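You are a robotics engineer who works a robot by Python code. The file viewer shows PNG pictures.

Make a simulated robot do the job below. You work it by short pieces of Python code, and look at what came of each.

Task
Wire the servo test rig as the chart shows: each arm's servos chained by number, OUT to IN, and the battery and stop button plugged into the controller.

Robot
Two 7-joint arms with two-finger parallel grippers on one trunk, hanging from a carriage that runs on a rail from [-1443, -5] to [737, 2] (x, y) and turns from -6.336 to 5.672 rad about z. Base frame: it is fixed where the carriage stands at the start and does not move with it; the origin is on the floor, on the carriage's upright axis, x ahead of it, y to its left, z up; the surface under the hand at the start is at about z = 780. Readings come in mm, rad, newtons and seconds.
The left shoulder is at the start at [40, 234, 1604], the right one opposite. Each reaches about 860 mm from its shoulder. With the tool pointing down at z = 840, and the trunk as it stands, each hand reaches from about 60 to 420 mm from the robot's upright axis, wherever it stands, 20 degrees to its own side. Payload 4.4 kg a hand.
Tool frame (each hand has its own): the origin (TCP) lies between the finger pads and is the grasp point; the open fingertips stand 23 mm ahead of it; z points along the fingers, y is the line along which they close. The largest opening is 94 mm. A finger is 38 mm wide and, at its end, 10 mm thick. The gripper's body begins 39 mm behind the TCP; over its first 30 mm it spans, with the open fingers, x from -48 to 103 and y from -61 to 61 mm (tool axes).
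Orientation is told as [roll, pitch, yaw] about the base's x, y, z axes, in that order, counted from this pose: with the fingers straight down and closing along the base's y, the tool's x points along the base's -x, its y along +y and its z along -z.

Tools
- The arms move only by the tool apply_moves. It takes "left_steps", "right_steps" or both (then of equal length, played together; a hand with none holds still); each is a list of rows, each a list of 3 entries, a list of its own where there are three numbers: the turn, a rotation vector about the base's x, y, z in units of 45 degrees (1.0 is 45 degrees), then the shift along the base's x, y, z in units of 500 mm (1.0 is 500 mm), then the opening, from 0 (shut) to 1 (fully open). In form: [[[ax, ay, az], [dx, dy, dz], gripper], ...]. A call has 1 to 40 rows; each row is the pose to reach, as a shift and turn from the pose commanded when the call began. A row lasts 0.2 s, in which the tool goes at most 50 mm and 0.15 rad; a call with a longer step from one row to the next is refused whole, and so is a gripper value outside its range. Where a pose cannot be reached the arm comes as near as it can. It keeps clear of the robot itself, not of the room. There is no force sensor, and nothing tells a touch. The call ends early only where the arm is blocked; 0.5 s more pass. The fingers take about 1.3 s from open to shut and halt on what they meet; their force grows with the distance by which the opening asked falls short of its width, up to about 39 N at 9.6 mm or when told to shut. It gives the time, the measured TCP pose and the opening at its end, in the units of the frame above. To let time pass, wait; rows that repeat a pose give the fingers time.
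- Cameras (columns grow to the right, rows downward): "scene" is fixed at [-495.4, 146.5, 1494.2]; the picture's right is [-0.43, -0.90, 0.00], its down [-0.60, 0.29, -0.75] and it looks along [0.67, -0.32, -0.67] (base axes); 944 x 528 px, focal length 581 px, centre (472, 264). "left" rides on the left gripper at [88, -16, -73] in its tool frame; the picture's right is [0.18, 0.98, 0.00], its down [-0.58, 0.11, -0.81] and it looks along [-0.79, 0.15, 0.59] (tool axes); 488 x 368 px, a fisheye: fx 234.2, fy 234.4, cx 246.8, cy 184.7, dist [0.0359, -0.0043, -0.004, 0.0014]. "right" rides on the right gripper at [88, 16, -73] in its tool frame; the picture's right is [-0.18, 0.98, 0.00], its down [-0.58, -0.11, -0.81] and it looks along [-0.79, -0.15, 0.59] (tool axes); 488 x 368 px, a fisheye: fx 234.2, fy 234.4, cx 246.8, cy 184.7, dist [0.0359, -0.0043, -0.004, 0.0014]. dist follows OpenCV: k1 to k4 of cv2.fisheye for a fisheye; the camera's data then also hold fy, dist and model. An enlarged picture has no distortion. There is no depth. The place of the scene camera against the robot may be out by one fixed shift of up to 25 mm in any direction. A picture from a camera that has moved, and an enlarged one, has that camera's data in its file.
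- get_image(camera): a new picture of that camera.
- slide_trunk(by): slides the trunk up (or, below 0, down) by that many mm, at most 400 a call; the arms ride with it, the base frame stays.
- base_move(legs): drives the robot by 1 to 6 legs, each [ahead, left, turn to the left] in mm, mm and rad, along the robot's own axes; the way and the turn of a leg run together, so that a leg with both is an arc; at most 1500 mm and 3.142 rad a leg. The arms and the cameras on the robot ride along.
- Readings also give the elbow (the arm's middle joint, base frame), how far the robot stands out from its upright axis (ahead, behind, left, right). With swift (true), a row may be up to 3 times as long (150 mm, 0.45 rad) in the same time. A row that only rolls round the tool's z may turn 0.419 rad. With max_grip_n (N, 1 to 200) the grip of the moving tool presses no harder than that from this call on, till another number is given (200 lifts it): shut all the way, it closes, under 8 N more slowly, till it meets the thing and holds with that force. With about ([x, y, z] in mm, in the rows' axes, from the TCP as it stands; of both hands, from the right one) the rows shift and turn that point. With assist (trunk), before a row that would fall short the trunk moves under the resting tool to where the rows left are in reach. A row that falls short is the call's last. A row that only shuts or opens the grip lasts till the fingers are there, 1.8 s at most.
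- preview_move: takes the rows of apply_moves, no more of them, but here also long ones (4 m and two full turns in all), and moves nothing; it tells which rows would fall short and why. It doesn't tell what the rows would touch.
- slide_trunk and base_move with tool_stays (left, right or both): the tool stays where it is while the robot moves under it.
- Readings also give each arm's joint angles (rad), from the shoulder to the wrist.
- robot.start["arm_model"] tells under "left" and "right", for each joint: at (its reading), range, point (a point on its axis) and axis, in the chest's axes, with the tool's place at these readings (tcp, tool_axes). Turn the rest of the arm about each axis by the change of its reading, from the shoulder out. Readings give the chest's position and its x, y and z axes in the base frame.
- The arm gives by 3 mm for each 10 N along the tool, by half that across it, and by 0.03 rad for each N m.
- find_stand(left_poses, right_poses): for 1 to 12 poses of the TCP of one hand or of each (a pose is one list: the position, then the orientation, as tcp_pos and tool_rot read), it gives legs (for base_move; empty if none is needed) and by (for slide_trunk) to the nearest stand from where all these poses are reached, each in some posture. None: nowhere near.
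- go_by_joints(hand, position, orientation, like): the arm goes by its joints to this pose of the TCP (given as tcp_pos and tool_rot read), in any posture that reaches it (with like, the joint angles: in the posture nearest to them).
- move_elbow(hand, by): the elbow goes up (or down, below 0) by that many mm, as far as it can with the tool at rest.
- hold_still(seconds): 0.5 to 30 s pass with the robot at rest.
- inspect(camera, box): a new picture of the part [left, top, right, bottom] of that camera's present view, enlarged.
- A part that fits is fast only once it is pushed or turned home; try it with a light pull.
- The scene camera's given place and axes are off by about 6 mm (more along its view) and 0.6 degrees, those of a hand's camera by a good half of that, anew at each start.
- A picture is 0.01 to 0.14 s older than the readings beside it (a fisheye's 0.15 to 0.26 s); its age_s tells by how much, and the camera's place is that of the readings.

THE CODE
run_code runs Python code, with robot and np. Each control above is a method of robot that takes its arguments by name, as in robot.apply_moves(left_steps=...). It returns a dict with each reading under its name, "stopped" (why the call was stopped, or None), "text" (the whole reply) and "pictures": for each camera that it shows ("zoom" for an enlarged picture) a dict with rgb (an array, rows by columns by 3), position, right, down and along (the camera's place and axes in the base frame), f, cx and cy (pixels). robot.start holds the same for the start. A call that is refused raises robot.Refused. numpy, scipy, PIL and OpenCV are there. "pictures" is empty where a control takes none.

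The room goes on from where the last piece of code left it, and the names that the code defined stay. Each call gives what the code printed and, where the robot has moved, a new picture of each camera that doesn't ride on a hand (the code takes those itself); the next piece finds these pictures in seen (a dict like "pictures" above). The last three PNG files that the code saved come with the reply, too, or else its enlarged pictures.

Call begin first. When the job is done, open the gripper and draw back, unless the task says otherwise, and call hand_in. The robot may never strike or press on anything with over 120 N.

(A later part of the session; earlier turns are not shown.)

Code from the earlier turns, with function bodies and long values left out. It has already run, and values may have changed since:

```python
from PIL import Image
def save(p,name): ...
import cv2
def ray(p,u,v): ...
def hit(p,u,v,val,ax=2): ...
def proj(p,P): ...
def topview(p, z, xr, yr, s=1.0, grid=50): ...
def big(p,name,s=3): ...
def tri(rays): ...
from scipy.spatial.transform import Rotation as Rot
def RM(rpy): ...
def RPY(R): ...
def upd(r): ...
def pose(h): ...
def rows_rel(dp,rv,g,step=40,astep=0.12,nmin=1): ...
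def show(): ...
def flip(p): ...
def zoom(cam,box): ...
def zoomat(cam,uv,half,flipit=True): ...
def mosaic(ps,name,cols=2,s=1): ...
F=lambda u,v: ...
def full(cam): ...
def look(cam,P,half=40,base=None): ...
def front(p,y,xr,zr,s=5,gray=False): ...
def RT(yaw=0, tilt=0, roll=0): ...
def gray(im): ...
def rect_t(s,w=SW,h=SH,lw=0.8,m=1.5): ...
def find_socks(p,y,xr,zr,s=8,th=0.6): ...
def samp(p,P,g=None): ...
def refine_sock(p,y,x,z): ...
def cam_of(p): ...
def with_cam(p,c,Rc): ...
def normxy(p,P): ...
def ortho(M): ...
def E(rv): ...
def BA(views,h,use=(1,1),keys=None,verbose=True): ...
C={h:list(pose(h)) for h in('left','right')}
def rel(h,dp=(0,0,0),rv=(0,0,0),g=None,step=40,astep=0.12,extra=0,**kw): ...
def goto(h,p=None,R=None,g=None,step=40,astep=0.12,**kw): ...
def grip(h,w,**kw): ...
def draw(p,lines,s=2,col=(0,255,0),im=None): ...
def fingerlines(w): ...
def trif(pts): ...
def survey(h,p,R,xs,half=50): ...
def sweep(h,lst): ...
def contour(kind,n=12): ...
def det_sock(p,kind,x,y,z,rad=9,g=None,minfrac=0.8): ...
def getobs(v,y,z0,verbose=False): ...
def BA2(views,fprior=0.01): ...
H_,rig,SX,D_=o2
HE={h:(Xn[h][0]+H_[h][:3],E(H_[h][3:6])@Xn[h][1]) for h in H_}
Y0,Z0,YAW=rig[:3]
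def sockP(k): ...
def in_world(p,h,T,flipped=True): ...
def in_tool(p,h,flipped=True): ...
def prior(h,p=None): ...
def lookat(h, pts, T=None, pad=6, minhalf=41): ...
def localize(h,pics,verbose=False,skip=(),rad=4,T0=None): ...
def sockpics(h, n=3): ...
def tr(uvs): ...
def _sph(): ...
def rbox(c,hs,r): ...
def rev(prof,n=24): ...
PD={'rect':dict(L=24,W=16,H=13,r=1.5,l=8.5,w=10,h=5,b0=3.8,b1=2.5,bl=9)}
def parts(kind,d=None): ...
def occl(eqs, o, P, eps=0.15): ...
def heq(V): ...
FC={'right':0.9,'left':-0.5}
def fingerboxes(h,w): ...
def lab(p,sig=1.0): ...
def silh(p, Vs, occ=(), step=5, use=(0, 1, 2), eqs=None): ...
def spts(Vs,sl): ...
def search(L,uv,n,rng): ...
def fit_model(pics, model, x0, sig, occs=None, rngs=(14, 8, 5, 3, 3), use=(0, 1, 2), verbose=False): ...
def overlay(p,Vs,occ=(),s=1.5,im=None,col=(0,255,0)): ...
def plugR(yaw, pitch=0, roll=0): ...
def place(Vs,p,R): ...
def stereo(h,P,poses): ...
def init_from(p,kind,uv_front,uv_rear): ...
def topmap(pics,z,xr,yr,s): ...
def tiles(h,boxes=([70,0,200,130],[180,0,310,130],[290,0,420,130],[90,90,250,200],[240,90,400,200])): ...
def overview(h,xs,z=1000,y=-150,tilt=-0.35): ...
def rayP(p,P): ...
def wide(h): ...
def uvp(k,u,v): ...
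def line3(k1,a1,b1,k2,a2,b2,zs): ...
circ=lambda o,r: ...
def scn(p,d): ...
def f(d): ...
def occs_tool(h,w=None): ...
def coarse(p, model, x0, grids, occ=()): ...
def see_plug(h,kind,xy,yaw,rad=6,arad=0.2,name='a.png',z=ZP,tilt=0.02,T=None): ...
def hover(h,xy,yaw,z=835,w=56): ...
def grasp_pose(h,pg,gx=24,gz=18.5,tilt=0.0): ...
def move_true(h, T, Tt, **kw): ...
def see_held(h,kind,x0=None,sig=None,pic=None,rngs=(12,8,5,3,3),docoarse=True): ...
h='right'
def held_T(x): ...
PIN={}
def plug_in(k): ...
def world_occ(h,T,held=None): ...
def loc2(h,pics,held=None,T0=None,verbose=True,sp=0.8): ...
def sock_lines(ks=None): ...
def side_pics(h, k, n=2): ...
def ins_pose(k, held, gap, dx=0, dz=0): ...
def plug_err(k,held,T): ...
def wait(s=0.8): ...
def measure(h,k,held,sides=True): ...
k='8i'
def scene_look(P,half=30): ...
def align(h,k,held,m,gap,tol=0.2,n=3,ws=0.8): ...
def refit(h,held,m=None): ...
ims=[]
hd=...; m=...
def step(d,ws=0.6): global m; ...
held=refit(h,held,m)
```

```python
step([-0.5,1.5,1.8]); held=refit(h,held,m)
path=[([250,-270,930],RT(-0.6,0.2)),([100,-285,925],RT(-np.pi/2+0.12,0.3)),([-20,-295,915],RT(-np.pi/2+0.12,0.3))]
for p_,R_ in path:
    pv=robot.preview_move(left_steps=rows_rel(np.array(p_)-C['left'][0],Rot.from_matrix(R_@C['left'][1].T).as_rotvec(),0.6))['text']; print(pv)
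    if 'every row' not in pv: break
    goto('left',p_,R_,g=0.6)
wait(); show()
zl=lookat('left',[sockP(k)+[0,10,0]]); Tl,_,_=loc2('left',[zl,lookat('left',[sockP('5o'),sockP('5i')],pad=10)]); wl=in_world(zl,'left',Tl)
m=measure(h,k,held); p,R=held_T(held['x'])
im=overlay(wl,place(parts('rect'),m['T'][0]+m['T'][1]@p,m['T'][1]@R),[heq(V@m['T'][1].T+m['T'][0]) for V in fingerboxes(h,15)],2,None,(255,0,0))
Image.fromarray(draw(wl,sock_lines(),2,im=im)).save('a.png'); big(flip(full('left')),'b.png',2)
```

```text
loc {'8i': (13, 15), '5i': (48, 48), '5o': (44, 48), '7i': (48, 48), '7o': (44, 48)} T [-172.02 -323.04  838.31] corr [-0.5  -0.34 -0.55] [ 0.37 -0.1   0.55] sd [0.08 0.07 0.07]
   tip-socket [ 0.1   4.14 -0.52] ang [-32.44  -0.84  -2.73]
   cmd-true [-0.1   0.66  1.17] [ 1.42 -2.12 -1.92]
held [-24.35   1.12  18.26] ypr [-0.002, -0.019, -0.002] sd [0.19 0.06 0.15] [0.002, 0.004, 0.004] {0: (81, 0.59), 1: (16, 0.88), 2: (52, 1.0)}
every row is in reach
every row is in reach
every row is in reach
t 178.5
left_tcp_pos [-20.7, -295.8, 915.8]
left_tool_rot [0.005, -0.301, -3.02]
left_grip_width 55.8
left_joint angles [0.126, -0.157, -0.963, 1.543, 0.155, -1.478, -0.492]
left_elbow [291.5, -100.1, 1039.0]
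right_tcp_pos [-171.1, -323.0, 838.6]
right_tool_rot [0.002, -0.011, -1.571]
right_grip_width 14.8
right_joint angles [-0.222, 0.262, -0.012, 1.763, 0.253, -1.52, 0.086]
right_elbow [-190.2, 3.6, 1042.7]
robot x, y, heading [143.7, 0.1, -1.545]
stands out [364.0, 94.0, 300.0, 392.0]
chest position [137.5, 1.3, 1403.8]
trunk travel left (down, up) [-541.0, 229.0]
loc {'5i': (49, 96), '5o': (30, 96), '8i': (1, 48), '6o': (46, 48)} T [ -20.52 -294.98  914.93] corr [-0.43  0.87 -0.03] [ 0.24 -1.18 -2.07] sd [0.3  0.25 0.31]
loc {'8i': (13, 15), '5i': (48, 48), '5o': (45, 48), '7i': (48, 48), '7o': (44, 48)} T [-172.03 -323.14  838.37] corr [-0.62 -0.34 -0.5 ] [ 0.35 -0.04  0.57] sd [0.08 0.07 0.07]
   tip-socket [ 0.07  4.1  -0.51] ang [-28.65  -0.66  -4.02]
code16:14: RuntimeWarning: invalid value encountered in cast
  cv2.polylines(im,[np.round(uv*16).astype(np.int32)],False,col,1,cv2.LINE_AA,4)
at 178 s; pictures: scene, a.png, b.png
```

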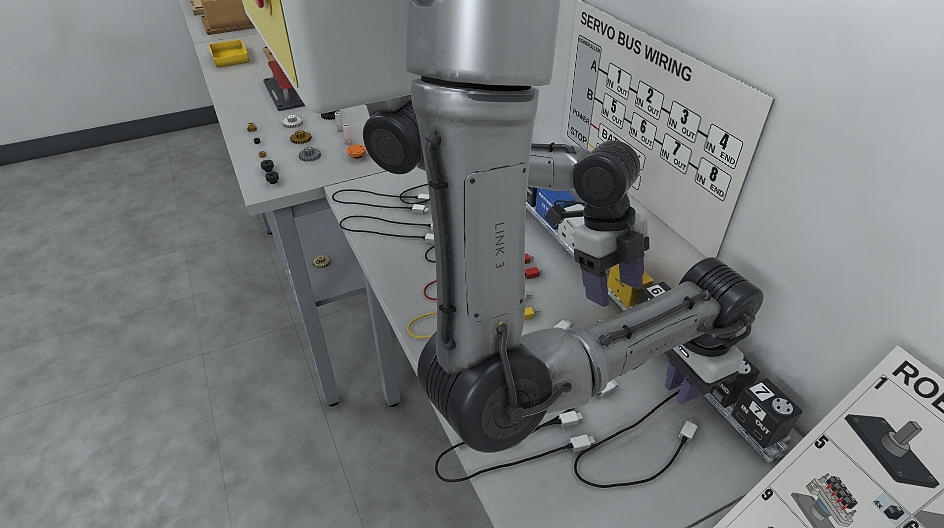

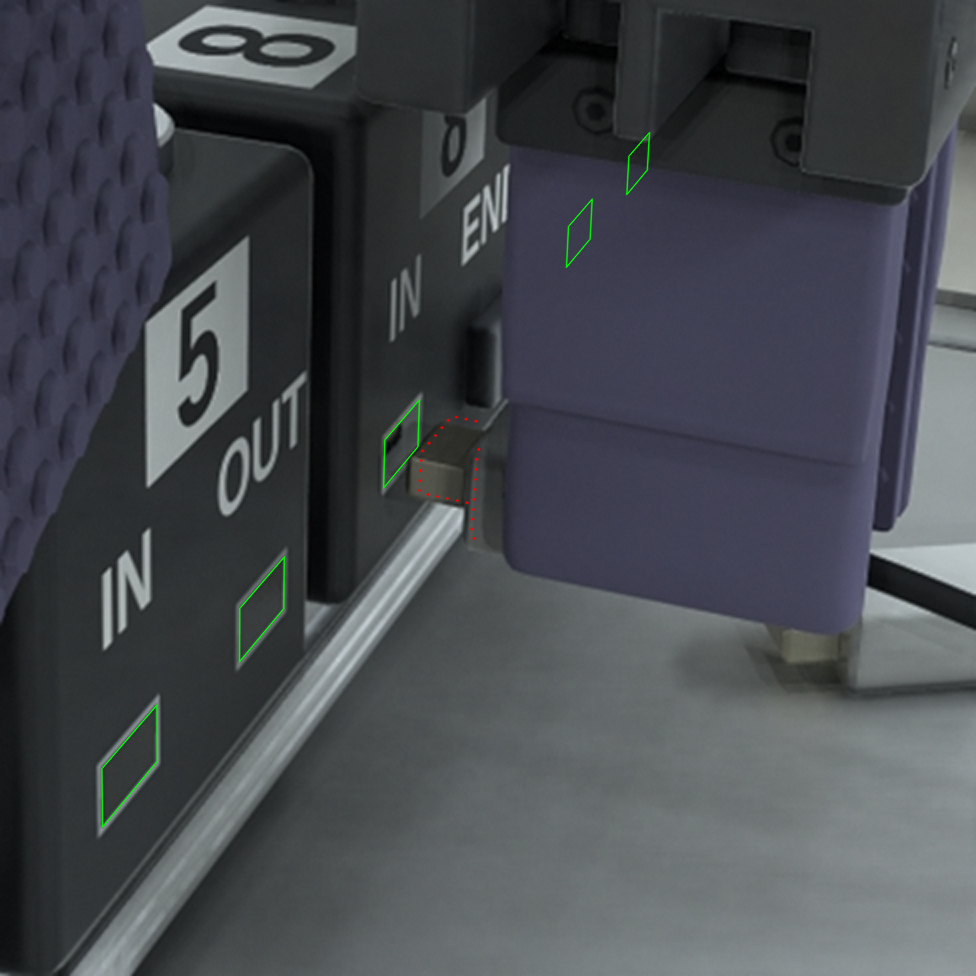

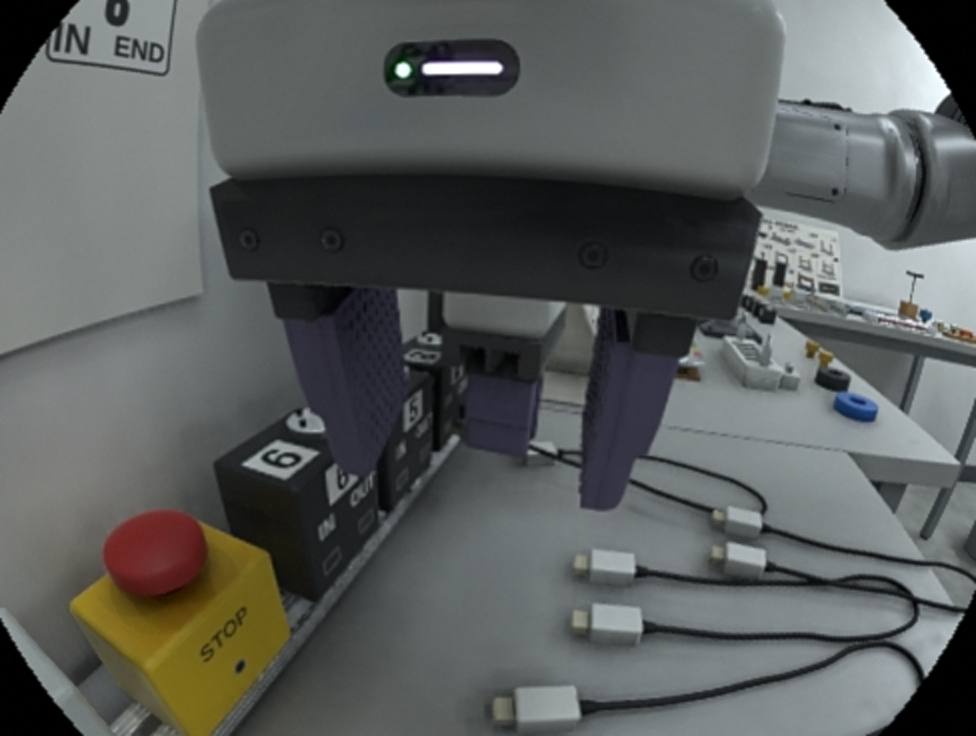

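```python
def side(k,m,held,fit=True,obs='left'):
    zl=lookat(obs,[sockP(k)+[0,6,0]]); Tl,_,_=loc2(obs,[zl],verbose=False); wl=in_world(zl,obs,Tl)
    p,R=held_T(held['x']); pw,Rw=m['T'][0]+m['T'][1]@p,m['T'][1]@R; Vs0=parts(held['kind'])
    occ=[heq(V@m['T'][1].T+m['T'][0]) for V in fingerboxes(h,15)]+[heq(rbox([SX[k],sockP(k)[1]-20,821],[60,19.9,40],0.1))]
    mdl=lambda x,i:place(Vs0,pw+x,Rw); x=np.array([0,-1,-.55])
    if fit: x,sd,q=fit_model([wl],mdl,x,[.05,1,1],[occ],rngs=(5,4,3,2),use=(0,1)); print('   side offset',x,sd,q)
    im=draw(wl,sock_lines([k]),4,im=overlay(wl,mdl(x,0),occ,4,None,(255,0,0))); u,v=(proj(wl,sockP(k)+[0,6,0])*4).astype(int)
    return cv2.convertScaleAbs(im[max(v-240,0):v+240,max(u-240,0):u+240],alpha=1.6)
ims=[side(k,m,held)]
step([-0.1,-2,0.8]); ims.append(side(k,m,held))
mosaic(ims,'a.png',2,1.5)
```

```text
side offset [ 0.   -1.13 -0.93] [0.05 0.15 0.18] {0: (13, 0.77), 1: (18, 0.89)}
loc {'8i': (8, 8), '5i': (48, 48), '5o': (44, 48), '7i': (48, 48), '7o': (44, 48)} T [-172.64 -324.82  839.87] corr [-0.17 -0.71 -0.51] [ 0.36 -0.11  0.45] sd [0.08 0.07 0.07]
   tip-socket [-0.56  2.41  1.01] ang [-28.98  -0.46  -4.29]
   cmd-true [0.43 0.44 0.42] [ 1.04 -1.95 -2.22]
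   side offset [ 0.   -1.14 -0.63] [0.05 0.13 0.2 ] {0: (13, 0.69), 1: (18, 0.67)}
at 180 s; pictures: scene, a.png
```

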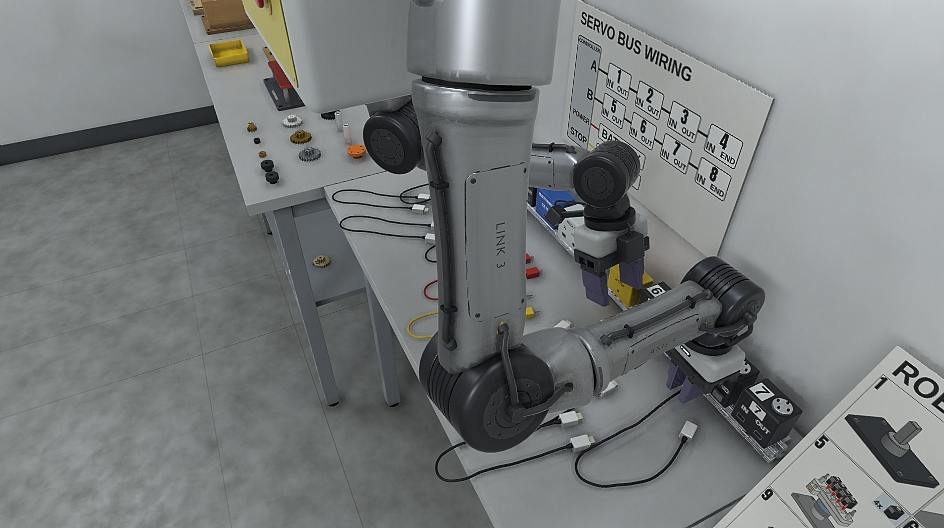

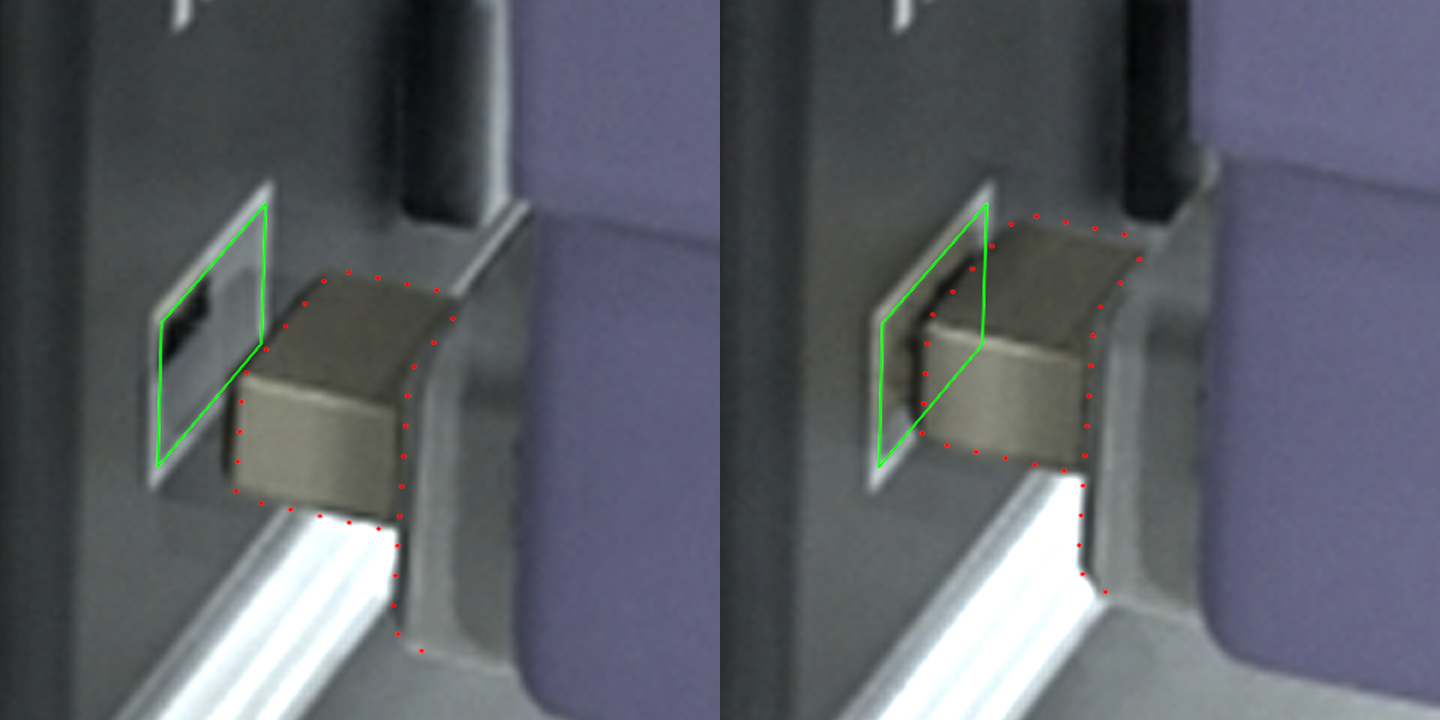

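```python
KS={'right':1.0095,'left':1.0}
def held_true(h,held):
    p,R=held_T(held['x']); c=HE[h][0]; return c+(p-c)*KS[h],R
def plug_err(k,held,T):
    p,R=held_true(h,held); l=PD[held['kind']]['l']; Rw=T[1]@R; tip=T[0]+T[1]@p+Rw[:,0]*l
    return tip-sockP(k),Rot.from_matrix(Rw@plugR(YAW).T).as_rotvec()
def ins_pose(k,held,gap,dx=0,dz=0):
    p,R=held_true(h,held); Rp=plugR(YAW); Rt=Rp@R.T; l=PD[held['kind']]['l']
    return sockP(k)-Rp[:,0]*(l+gap)+np.array([dx,0,dz])-Rt@p,Rt
held=refit(h,held,m)
move_true(h,m['T'],ins_pose(k,held,2.0)); wait(); m=measure(h,k,held); held=refit(h,held,m)
m=align(h,k,held,m,1.5,n=2)
off0=C[h][0]-m['T'][0]; ims=[side(k,m,held,False)]
for st in (3,3,3,2,2):
    step([0,-st,0]); print('   LAG',C[h][0]-m['T'][0]-off0); ims.append(side(k,m,held,False))
held=refit(h,held,m)
mosaic(ims,'a.png',3)
```

```text
held [-24.31   1.1   18.25] ypr [-0.003, -0.018, -0.002] sd [0.19 0.06 0.15] [0.002, 0.004, 0.004] {0: (81, 0.58), 1: (16, 0.94), 2: (52, 1.0)}
loc {'8i': (14, 19), '5i': (45, 48), '5o': (47, 48), '7i': (48, 48), '7o': (40, 48)} T [-171.3  -324.49  840.68] corr [ 0.1  -0.58 -0.21] [ 0.33 -0.94  0.22] sd [0.08 0.07 0.07]
   tip-socket [0.96 2.26 0.03] ang [ 0.85 -3.75  2.81]
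held [-24.3    1.1   18.23] ypr [-0.004, -0.018, -0.002] sd [0.19 0.06 0.15] [0.002, 0.003, 0.004] {0: (81, 0.58), 1: (16, 1.0), 2: (52, 1.0)}
loc {'8i': (9, 10), '5i': (48, 48), '5o': (44, 48), '7i': (48, 48), '7o': (44, 48)} T [-172.59 -325.12  840.56] corr [ 0.42 -0.09 -1.02] [ 0.4  -0.79  0.05] sd [0.08 0.07 0.07]
   tip-socket [-0.37  1.64 -0.06] ang [ 0.33 -1.94  1.9 ]
loc {'8i': (12, 15), '5i': (45, 48), '5o': (44, 48), '7i': (48, 48), '7o': (44, 48)} T [-171.81 -325.42  840.73] corr [ 0.46  0.17 -0.96] [ 0.45 -1.04 -0.01] sd [0.08 0.07 0.07]
   tip-socket [0.43 1.31 0.16] ang [-1.02 -2.66  2.11]
loc {'5i': (48, 48), '5o': (44, 48), '7i': (44, 48), '7o': (44, 48)} T [-171.97 -327.35  840.87] corr [-0.79 -0.03 -0.22] [0.35 0.45 0.68] sd [0.08 0.07 0.07]
   tip-socket [ 0.28 -0.54  0.16] ang [ 3.09 -3.11  2.23]
   cmd-true [-0.3  -0.84  0.22] [ 4.15 -5.39  0.46]
   LAG [ 0.15 -1.07 -0.13]
loc {'5i': (48, 48), '5o': (48, 48), '7i': (48, 48), '7o': (44, 48)} T [-172.26 -328.81  840.87] corr [ 0.05 -0.89 -0.4 ] [0.34 0.12 0.54] sd [0.08 0.07 0.07]
   tip-socket [ 0.06 -1.97  0.12] ang [ 4.61 -4.17  4.02]
   cmd-true [-0.   -2.37  0.22] [ 5.67 -6.44  2.25]
   LAG [ 0.45 -2.6  -0.14]
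loc {'5i': (48, 48), '5o': (46, 48), '7i': (47, 48), '7o': (44, 48)} T [-172.25 -329.91  840.98] corr [ 0.01  0.96 -0.07] [0.44 0.03 0.35] sd [0.08 0.07 0.07]
   tip-socket [ 0.07 -3.02  0.13] ang [ 7.47 -4.34  3.74]
   cmd-true [-0.01 -4.28  0.11] [ 8.54 -6.61  1.97]
   LAG [ 0.44 -4.5  -0.24]
!! off right [-0.03  4.89  1.21  9.19 -4.99 -1.85] t: 187.5
left_tcp_pos: [-21.1, -294.1, 912.7]
left_tool_rot: [0.003, -0.301, -3.02]
left_grip_width: 55.8
left_joint angles: [0.126, -0.157, -0.963, 1.543, 0.155, -1.478, -0.492]
left_elbow: [291.5, -100.1, 1039.0]
right_tcp_pos: [-172.3, -331.3, 842.3]
right_tool_rot: [0.005, 0.026, -1.565]
right_g
loc {'5i': (48, 48), '5o': (44, 48), '7i': (48, 48), '7o': (44, 48)} T [-172.14 -333.66  840.87] corr [-0.27  0.24 -0.85] [0.47 0.58 0.9 ] sd [0.08 0.07 0.07]
   tip-socket [ 0.12 -6.84  0.14] ang [ 3.8  -2.72  2.9 ]
   cmd-true [-0.13 -2.52  0.22] [ 4.86 -4.99  1.13]
   LAG [ 0.33 -2.75 -0.13]
loc {'5i': (48, 48), '5o': (44, 48), '7i': (48, 48), '7o': (44, 48)} T [-172.09 -334.1   840.93] corr [-0.64  0.62 -1.05] [0.54 0.38 0.8 ] sd [0.08 0.07 0.07]
   tip-socket [ 0.16 -7.24  0.14] ang [ 5.81 -2.53  2.42]
   cmd-true [-0.18 -4.09  0.15] [ 6.87 -4.8   0.65]
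   LAG [ 0.28 -4.31 -0.2 ]
held [-24.34   1.1   18.21] ypr [-0.004, -0.022, -0.002] sd [0.19 0.06 0.15] [0.002, 0.004, 0.004] {0: (81, 0.57), 1: (17, 0.0), 2: (52, 1.0)}
at 190 s; pictures: scene, a.png
```

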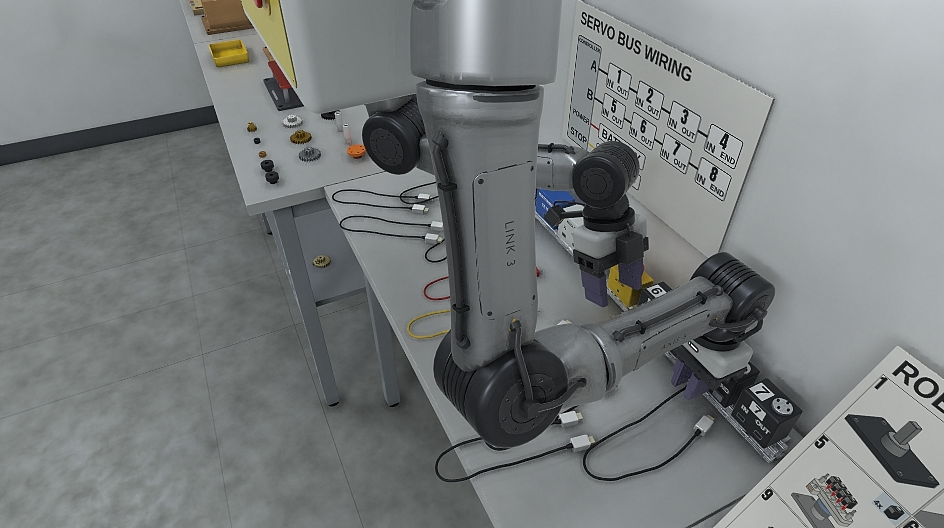

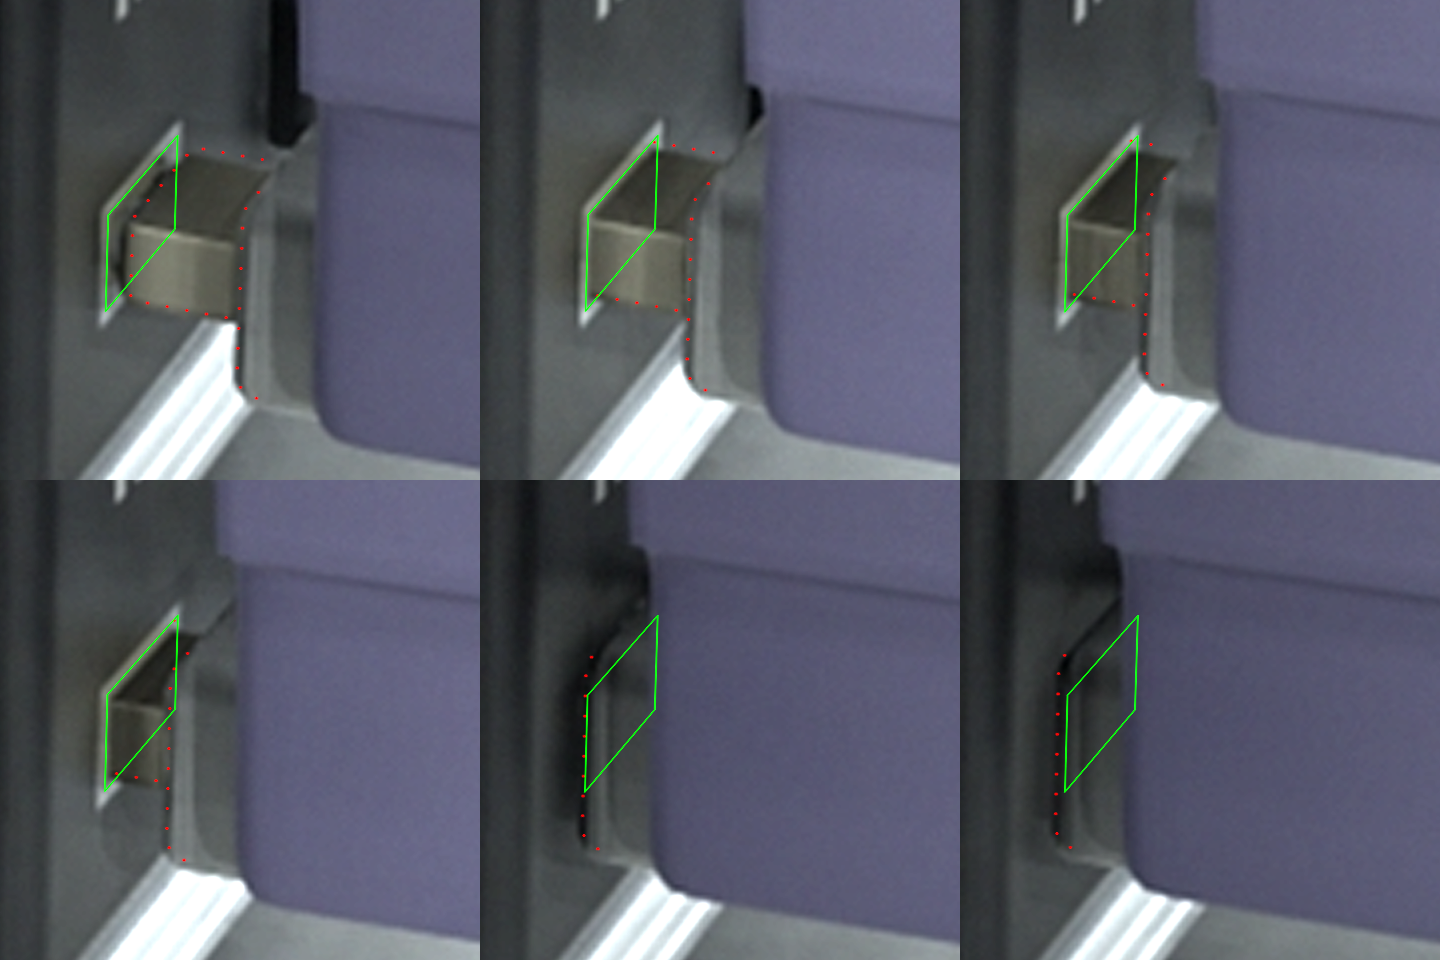

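```python
step([0,4.3+2.0,0]); print('pull: lag',C[h][0]-m['T'][0]-off0)
step([0,-2.0,0])
print(grip(h,21.5)); wait(0.5)
hd=see_held(h,'rect',held['x'],docoarse=False); m=measure(h,k,hd); ims=[hd['im'],side(k,m,held,False)]
rel(h,[0,3,20],step=8); rel(h,[0,25,25],step=15); PIN[k]='rect'; wait(0.5)
ims+=[flip(full(h)),lookat('left',[sockP(k)+[0,6,0]])]
mosaic(ims,'a.png',2,1.4)
```

```text
loc {'5i': (47, 48), '5o': (44, 48), '7i': (45, 48), '7o': (44, 48)} T [-172.21 -333.95  840.65] corr [-0.45  1.03 -0.48] [0.48 0.29 0.49] sd [0.08 0.07 0.06]
   tip-socket [ 0.12 -7.33  0.24] ang [-8.69 -3.99  4.1 ]
   cmd-true [-0.06  2.06  0.44] [-3.51 -6.5   2.2 ]
pull: lag [0.39 1.83 0.08]
loc {'5i': (48, 48), '5o': (48, 48), '7i': (48, 48), '7o': (44, 48)} T [-172.22 -333.99  840.81] corr [-0.77  0.44 -0.44] [0.43 0.12 0.18] sd [0.08 0.07 0.06]
   tip-socket [ 0.1  -7.29  0.27] ang [-4.61 -3.81  4.21]
   cmd-true [-0.05  0.1   0.28] [ 0.57 -6.32  2.3 ]
21.8
held [-24.46   0.99  18.3 ] ypr [-0.004, -0.025, -0.006] sd [0.24 0.04 0.18] [0.002, 0.005, 0.006] {0: (143, 0.87), 1: (26, 0.0), 2: (52, 1.0)}
loc {'5i': (48, 48), '5o': (48, 48), '7i': (48, 48), '7o': (44, 48)} T [-172.15 -334.03  840.8 ] corr [-0.7   0.5  -0.45] [0.43 0.09 0.18] sd [0.08 0.07 0.06]
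   tip-socket [ 0.06 -7.45  0.19] ang [-7.44 -0.54  3.57]
at 197 s; pictures: scene, a.png
```

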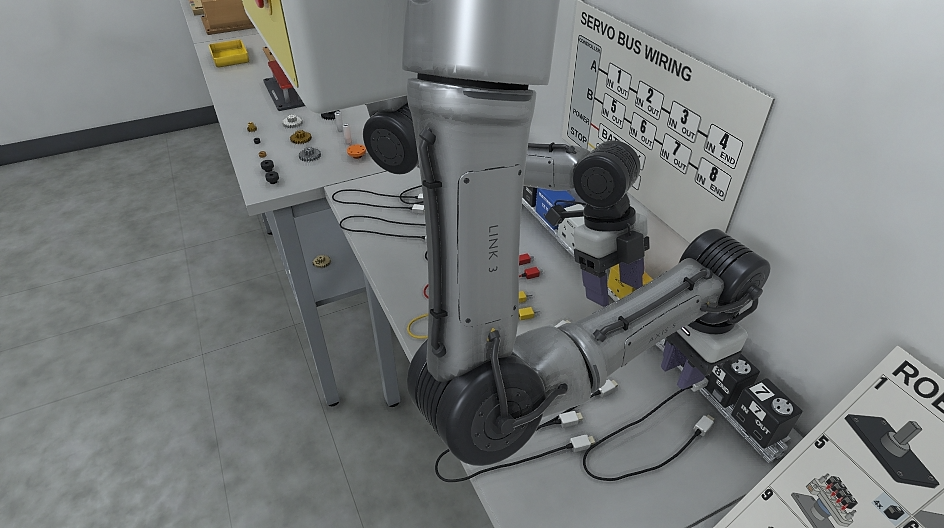

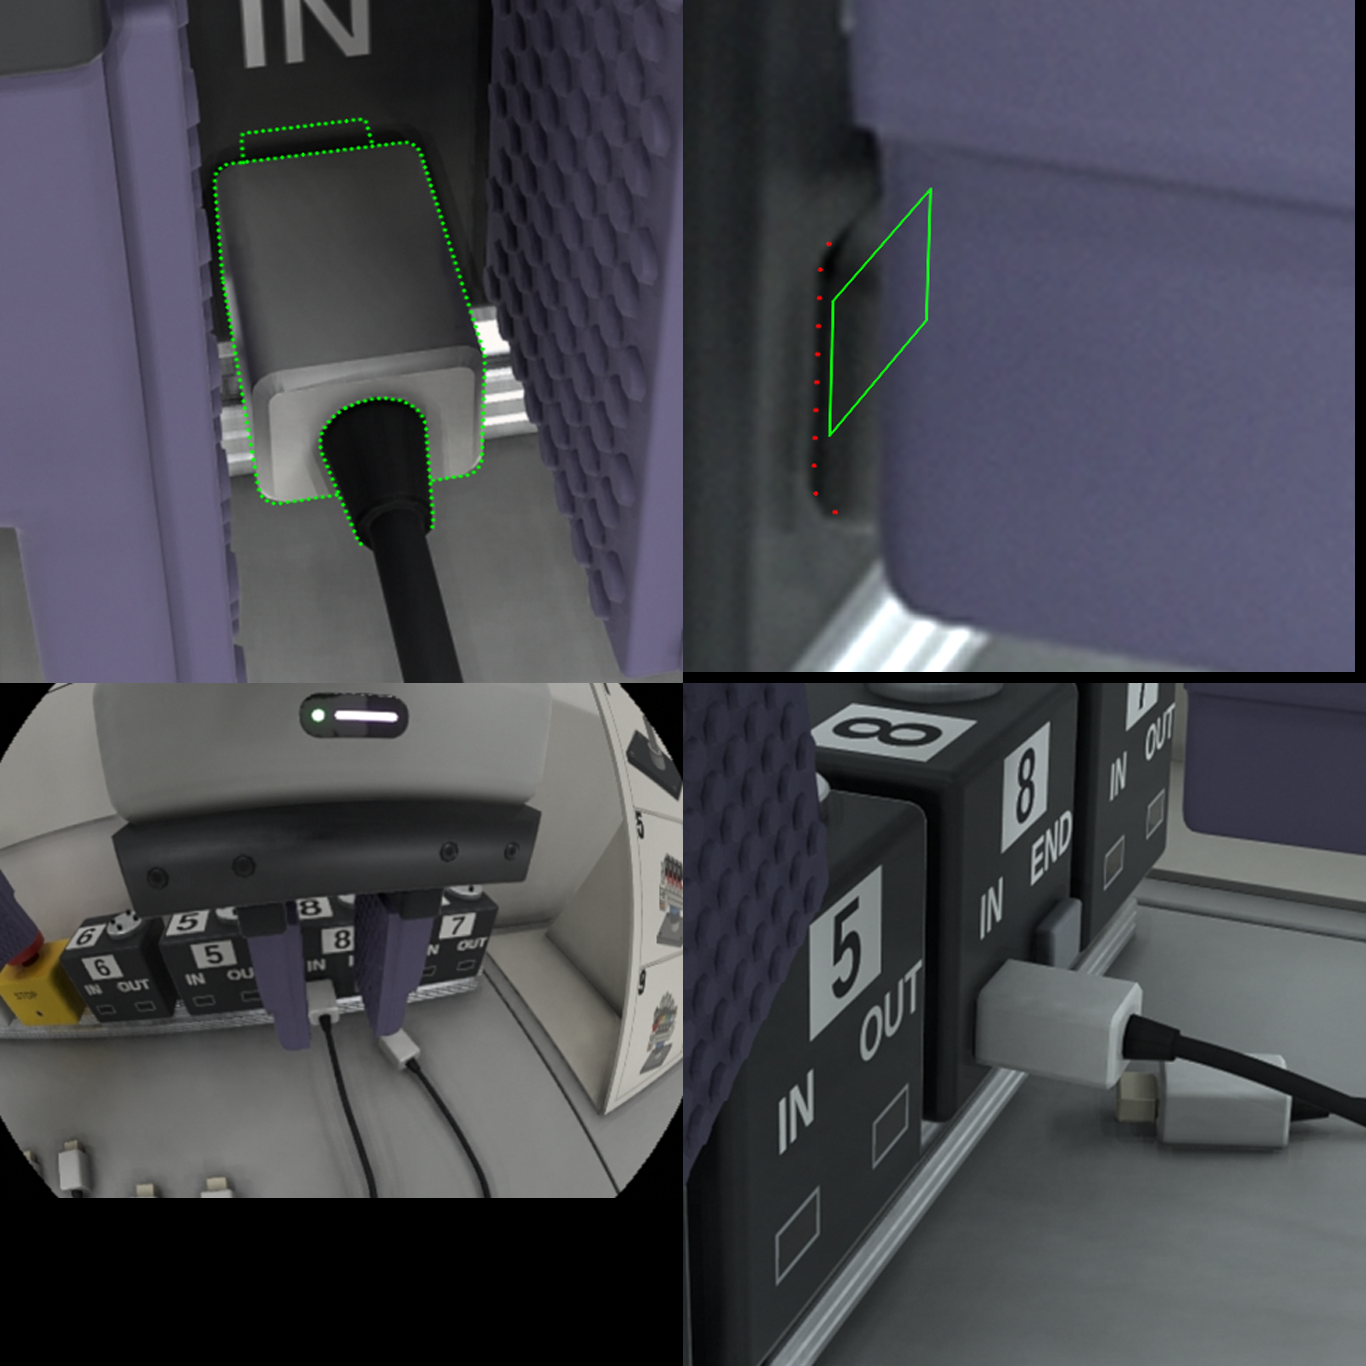

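```python
goto('left',[120,-280,930],RT(-1.2,0.3)); goto('left',[280,-260,930],RT(-0.4,0.1)); goto('left',[380,-250,930],RT(0,0))
GB=[([-19,19],[-1,1],[-39,23]),([-28,28],[-49,49],[-62,-39]),([-48,-27],[-25,25],[-90,-47]),([-31,31],[-47,47],[-95,-62]),([70,103],[-33,33],[-95,-55])]
def clearance(T,w=30):
    P=[]
    for i,(xr,yr,zr) in enumerate(GB):
        if i==0: yr=[-w/2-15,w/2+15]
        P+=[[x,y,z] for x in xr for y in yr for z in np.linspace(zr[0],zr[1],12)]
    P=np.array(P)@T[1].T+T[0]
    rigc=np.maximum(P[:,1]-(Y0+YAW*P[:,0]),np.minimum(P[:,2]-867,np.maximum(P[:,2]-876,P[:,1]-(Y0-9)))).min()
    pb=P[:,1]-(-236-(P[:,2]-781)*0.562)   # in front of the posters' planes
    post=min(np.maximum(P[:,0]+329,pb*0.87).min(),np.maximum(634-P[:,0],pb*0.87).min())
    return round(float(rigc),1),round(float(post),1)
def topshot(h,xr,yr,s=3,z=793,name='a.png'):
    pics=tiles(h); im=topmap(pics,z,xr,yr,s); Image.fromarray(im).save(name); return pics
goto('right',[-210,-250,900],RT(0,0),g=1.0)
topshot('right',(-320,-80),(-370,-130),4)
```

```text
at 203 s; pictures: scene, a.png
```

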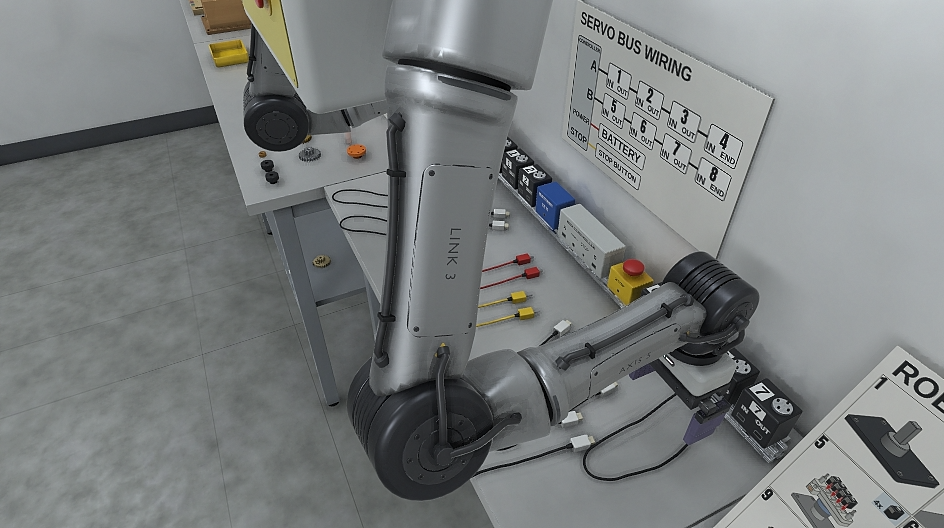

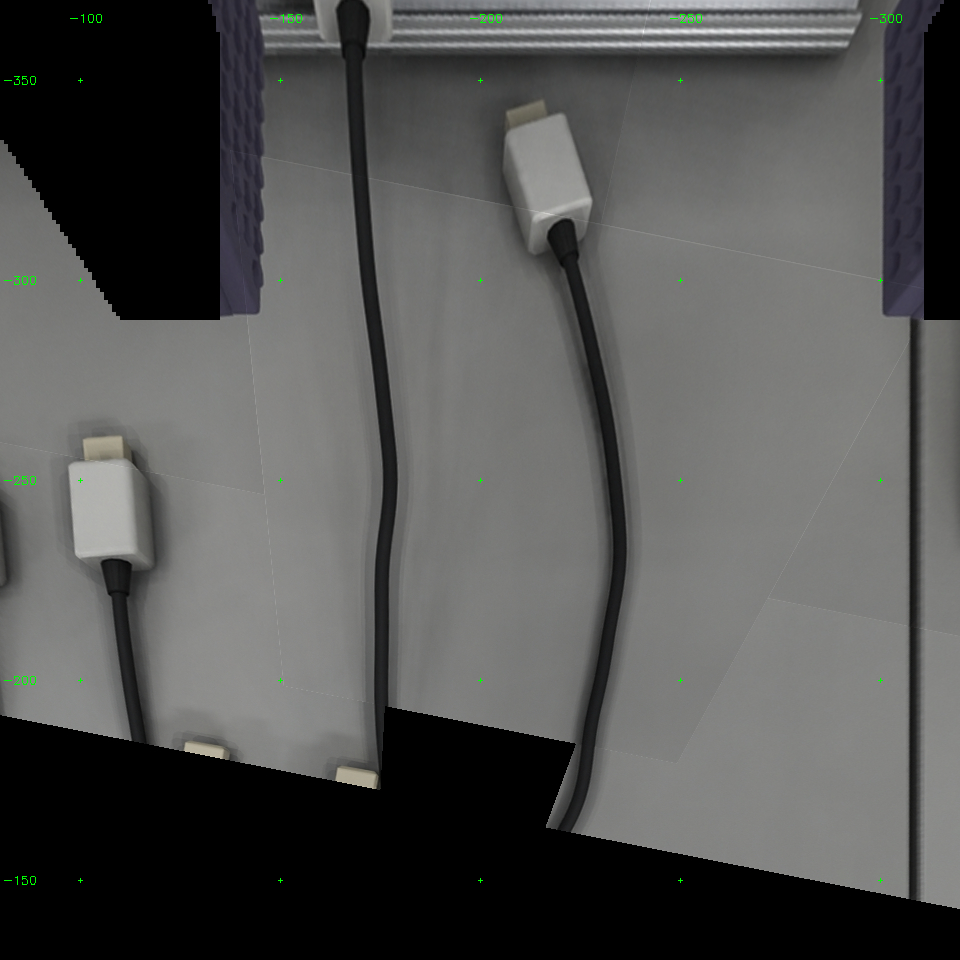

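```python
def hover(h,xy,yaw,z=838,w=56,gx=24):
    R=RT(yaw); p=np.array([xy[0],xy[1],z])+R[:,0]*gx-R[:,1]*FC[h]
    while min(clearance((p,R),w))<5 and gx<80: gx+=3; p=np.array([xy[0],xy[1],z])+R[:,0]*gx-R[:,1]*FC[h]
    far=np.linalg.norm(p[:2]-C[h][0][:2])>25
    if far and C[h][0][2]<872: goto(h,[*C[h][0][:2],876])
    if far: goto(h,[p[0],p[1],876],R,g=w/94)
    goto(h,p,R,g=w/94); wait(0.6)
def true_plug(h,pg):
    c=pg['T'][0]+pg['T'][1]@HE[h][0]; return c+(pg['p']-c)*KS[h]
h='right'
hover(h,(-214,-339),0.28,gx=36)
pg=see_plug(h,'rect',(-214,-339),0.28)
for gx,tl in [(24,0),(34,0),(38,0),(38,.06),(40,.06)]: print(gx,tl,clearance(grasp_pose(h,pg,gx,18.7,tl),28))
mosaic([pg['im'],flip(full(h))],'a.png',2,1.5)
```

```text
plug [-213.49 -338.39  788.68] ypr [0.306, 0.007, -0.004] sd [0.06 0.3  0.3 ] {0: (119, 0.96), 1: (23, 1.0), 2: (42, 0.98)} coarse 4.9
24 0 (-10.0, 47.2)
34 0 (-0.5, 49.3)
38 0 (3.4, 48.1)
38 0.06 (7.1, 46.6)
40 0.06 (9.0, 46.0)
at 205 s; pictures: scene, a.png
```

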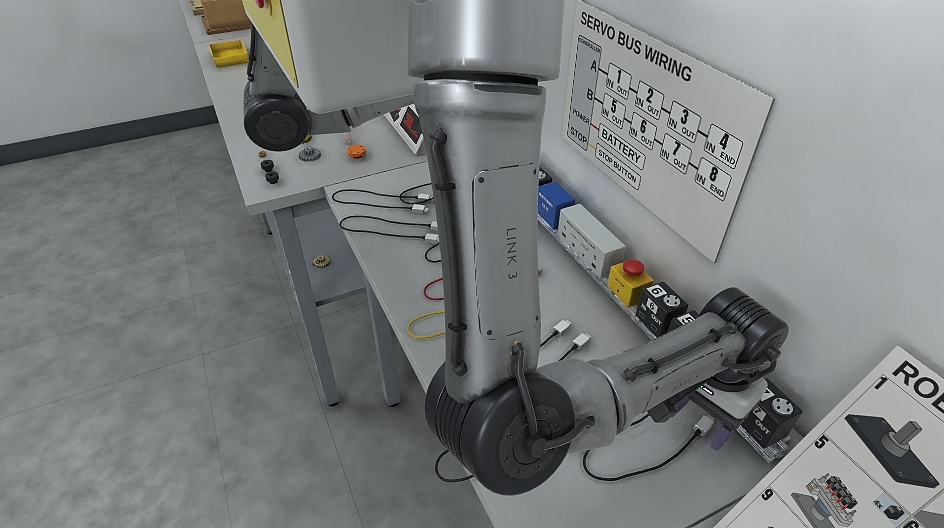

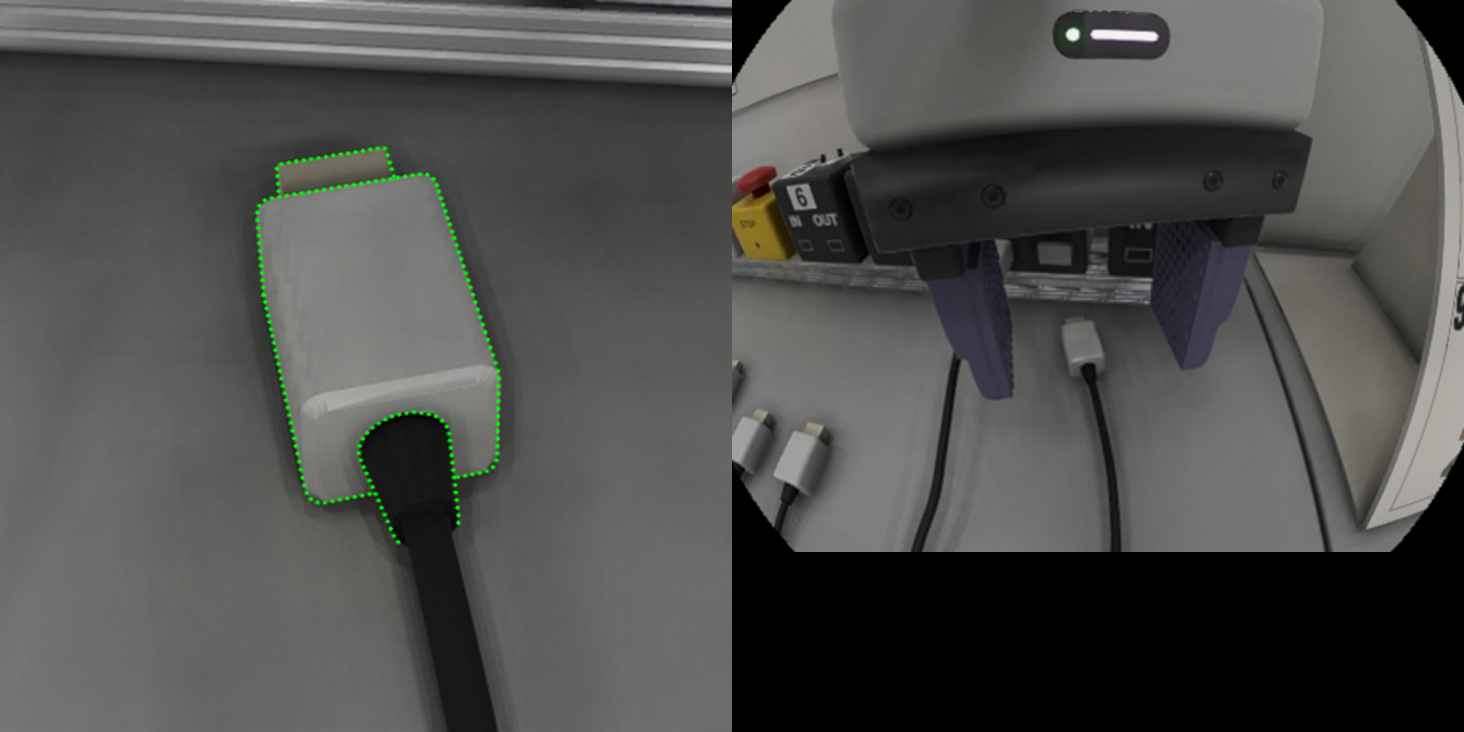

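```python
def drag(h,pg,xy,yaw,gx=37,tl=0.06,w=28,lift=2.0):
    gz=18.2+(gx+19)*np.sin(tl); Tt=grasp_pose(h,pg,gx,gz,tl); print('clear',clearance(Tt,w)); assert min(clearance(Tt,w))>3
    move_true(h,pg['T'],(Tt[0]+[0,0,max(pg['T'][0][2]-Tt[0][2]-2,14)],Tt[1]),g=w/94,extra=2)
    rel(h,[0,0,-max(pg['T'][0][2]-Tt[0][2]-2,14)],step=7); wait(0.8); a=flip(full(h))
    print('grip',grip(h,0)); b=flip(full(h))
    rel(h,[0,0,lift]); q=dict(pg); q['p']=np.array([xy[0],xy[1],pg['p'][2]]); q['ypr']=[yaw,0,0]
    move_true(h,Tt,grasp_pose(h,q,gx,gz,tl),step=10,astep=0.08); rel(h,[0,0,-lift],extra=2)
    grip(h,w); rel(h,[0,0,25],step=10)
    return [a,b]
ims=drag(h,pg,(-226,-300),0.08)
hover(h,(-226,-300),0.08); pg=see_plug(h,'rect',(-226,-300),0.08,rad=8,arad=0.3); print(clearance(grasp_pose(h,pg),28))
mosaic(ims+[pg['im'],flip(full(h))],'a.png',2,1.4)
```

```text
clear (6.3, 46.9)
grip 14.8
plug [-230.81 -298.32  787.18] ypr [0.11, -0.004, -0.002] sd [0.18 0.99 1.04] {0: (115, 0.26), 1: (23, 0.35), 2: (41, 0.07)} coarse 1.5
(34.1, 42.9)
at 216 s; pictures: scene, a.png
```

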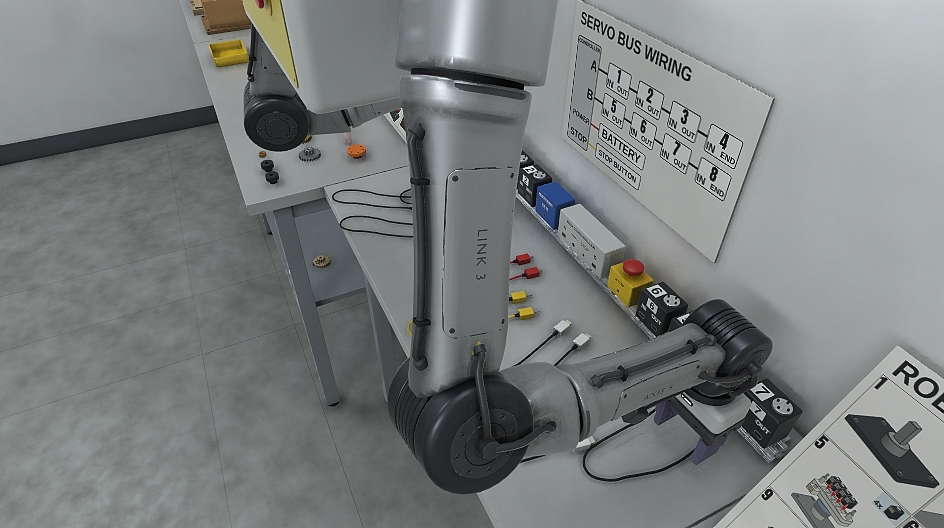

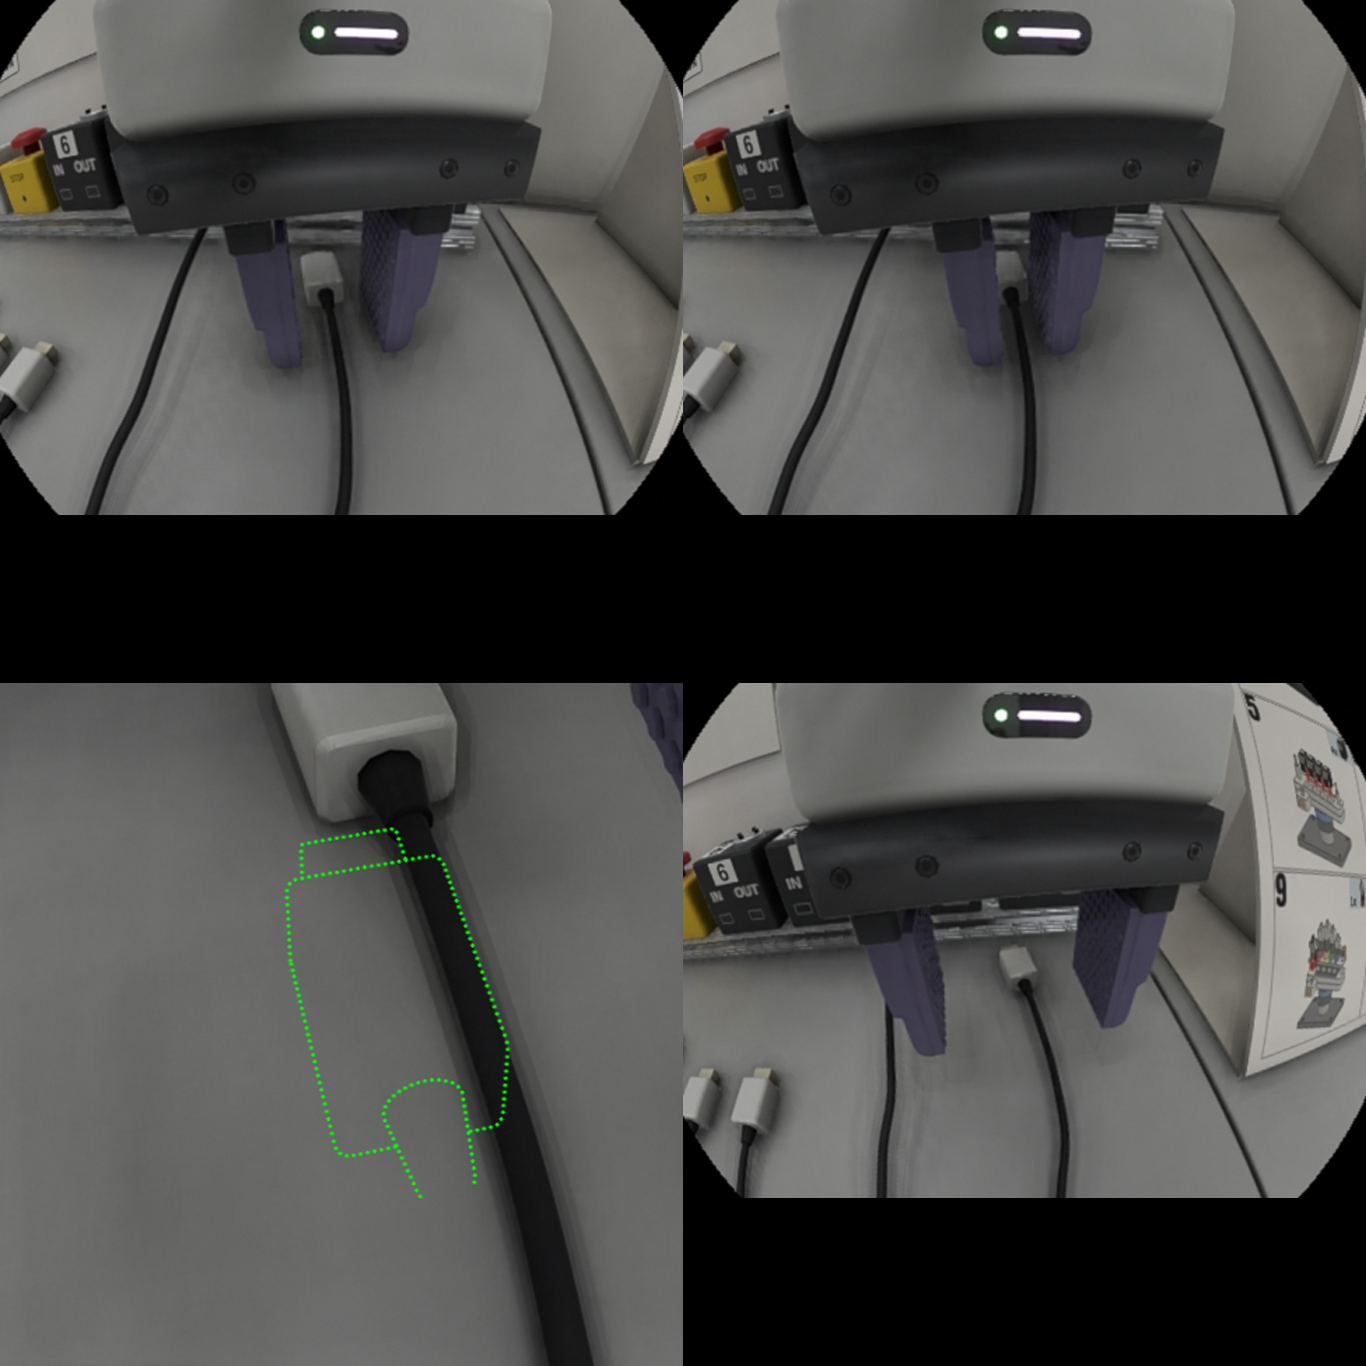

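```python
def find_px(h,u,v,z=793,s=1):
    # point under a pixel of the flipped full picture (shown at scale s)
    f=flip(full(h)); return hit(in_world(f,h,prior(h,f)),u/s,v/s,z)
a=find_px(h,1013-683,951-683,s=1.4); print(a)
hover(h,a[:2],0.2,gx=33); pg=see_plug(h,'rect',a[:2],0.2,rad=8,arad=0.3)
for gx,tl in [(30,.08),(32,.08),(33,.06),(34,.08),(36,.06)]: print(gx,tl,clearance(grasp_pose(h,pg,gx,18.2+(gx+19)*np.sin(tl),tl),28))
mosaic([pg['im'],flip(full(h))],'a.png',2,1.4)
```

```text
[-231.99 -337.87  793.  ]
plug [-232.13 -338.1   788.44] ypr [0.163, 0.007, 0.002] sd [0.05 0.34 0.33] {0: (112, 0.96), 1: (22, 1.0), 2: (40, 0.97)} coarse 4.7
30 0.08 (4.6, 37.1)
32 0.08 (6.5, 36.8)
33 0.06 (6.1, 36.9)
34 0.08 (8.5, 36.5)
36 0.06 (9.0, 36.4)
at 218 s; pictures: scene, a.png
```

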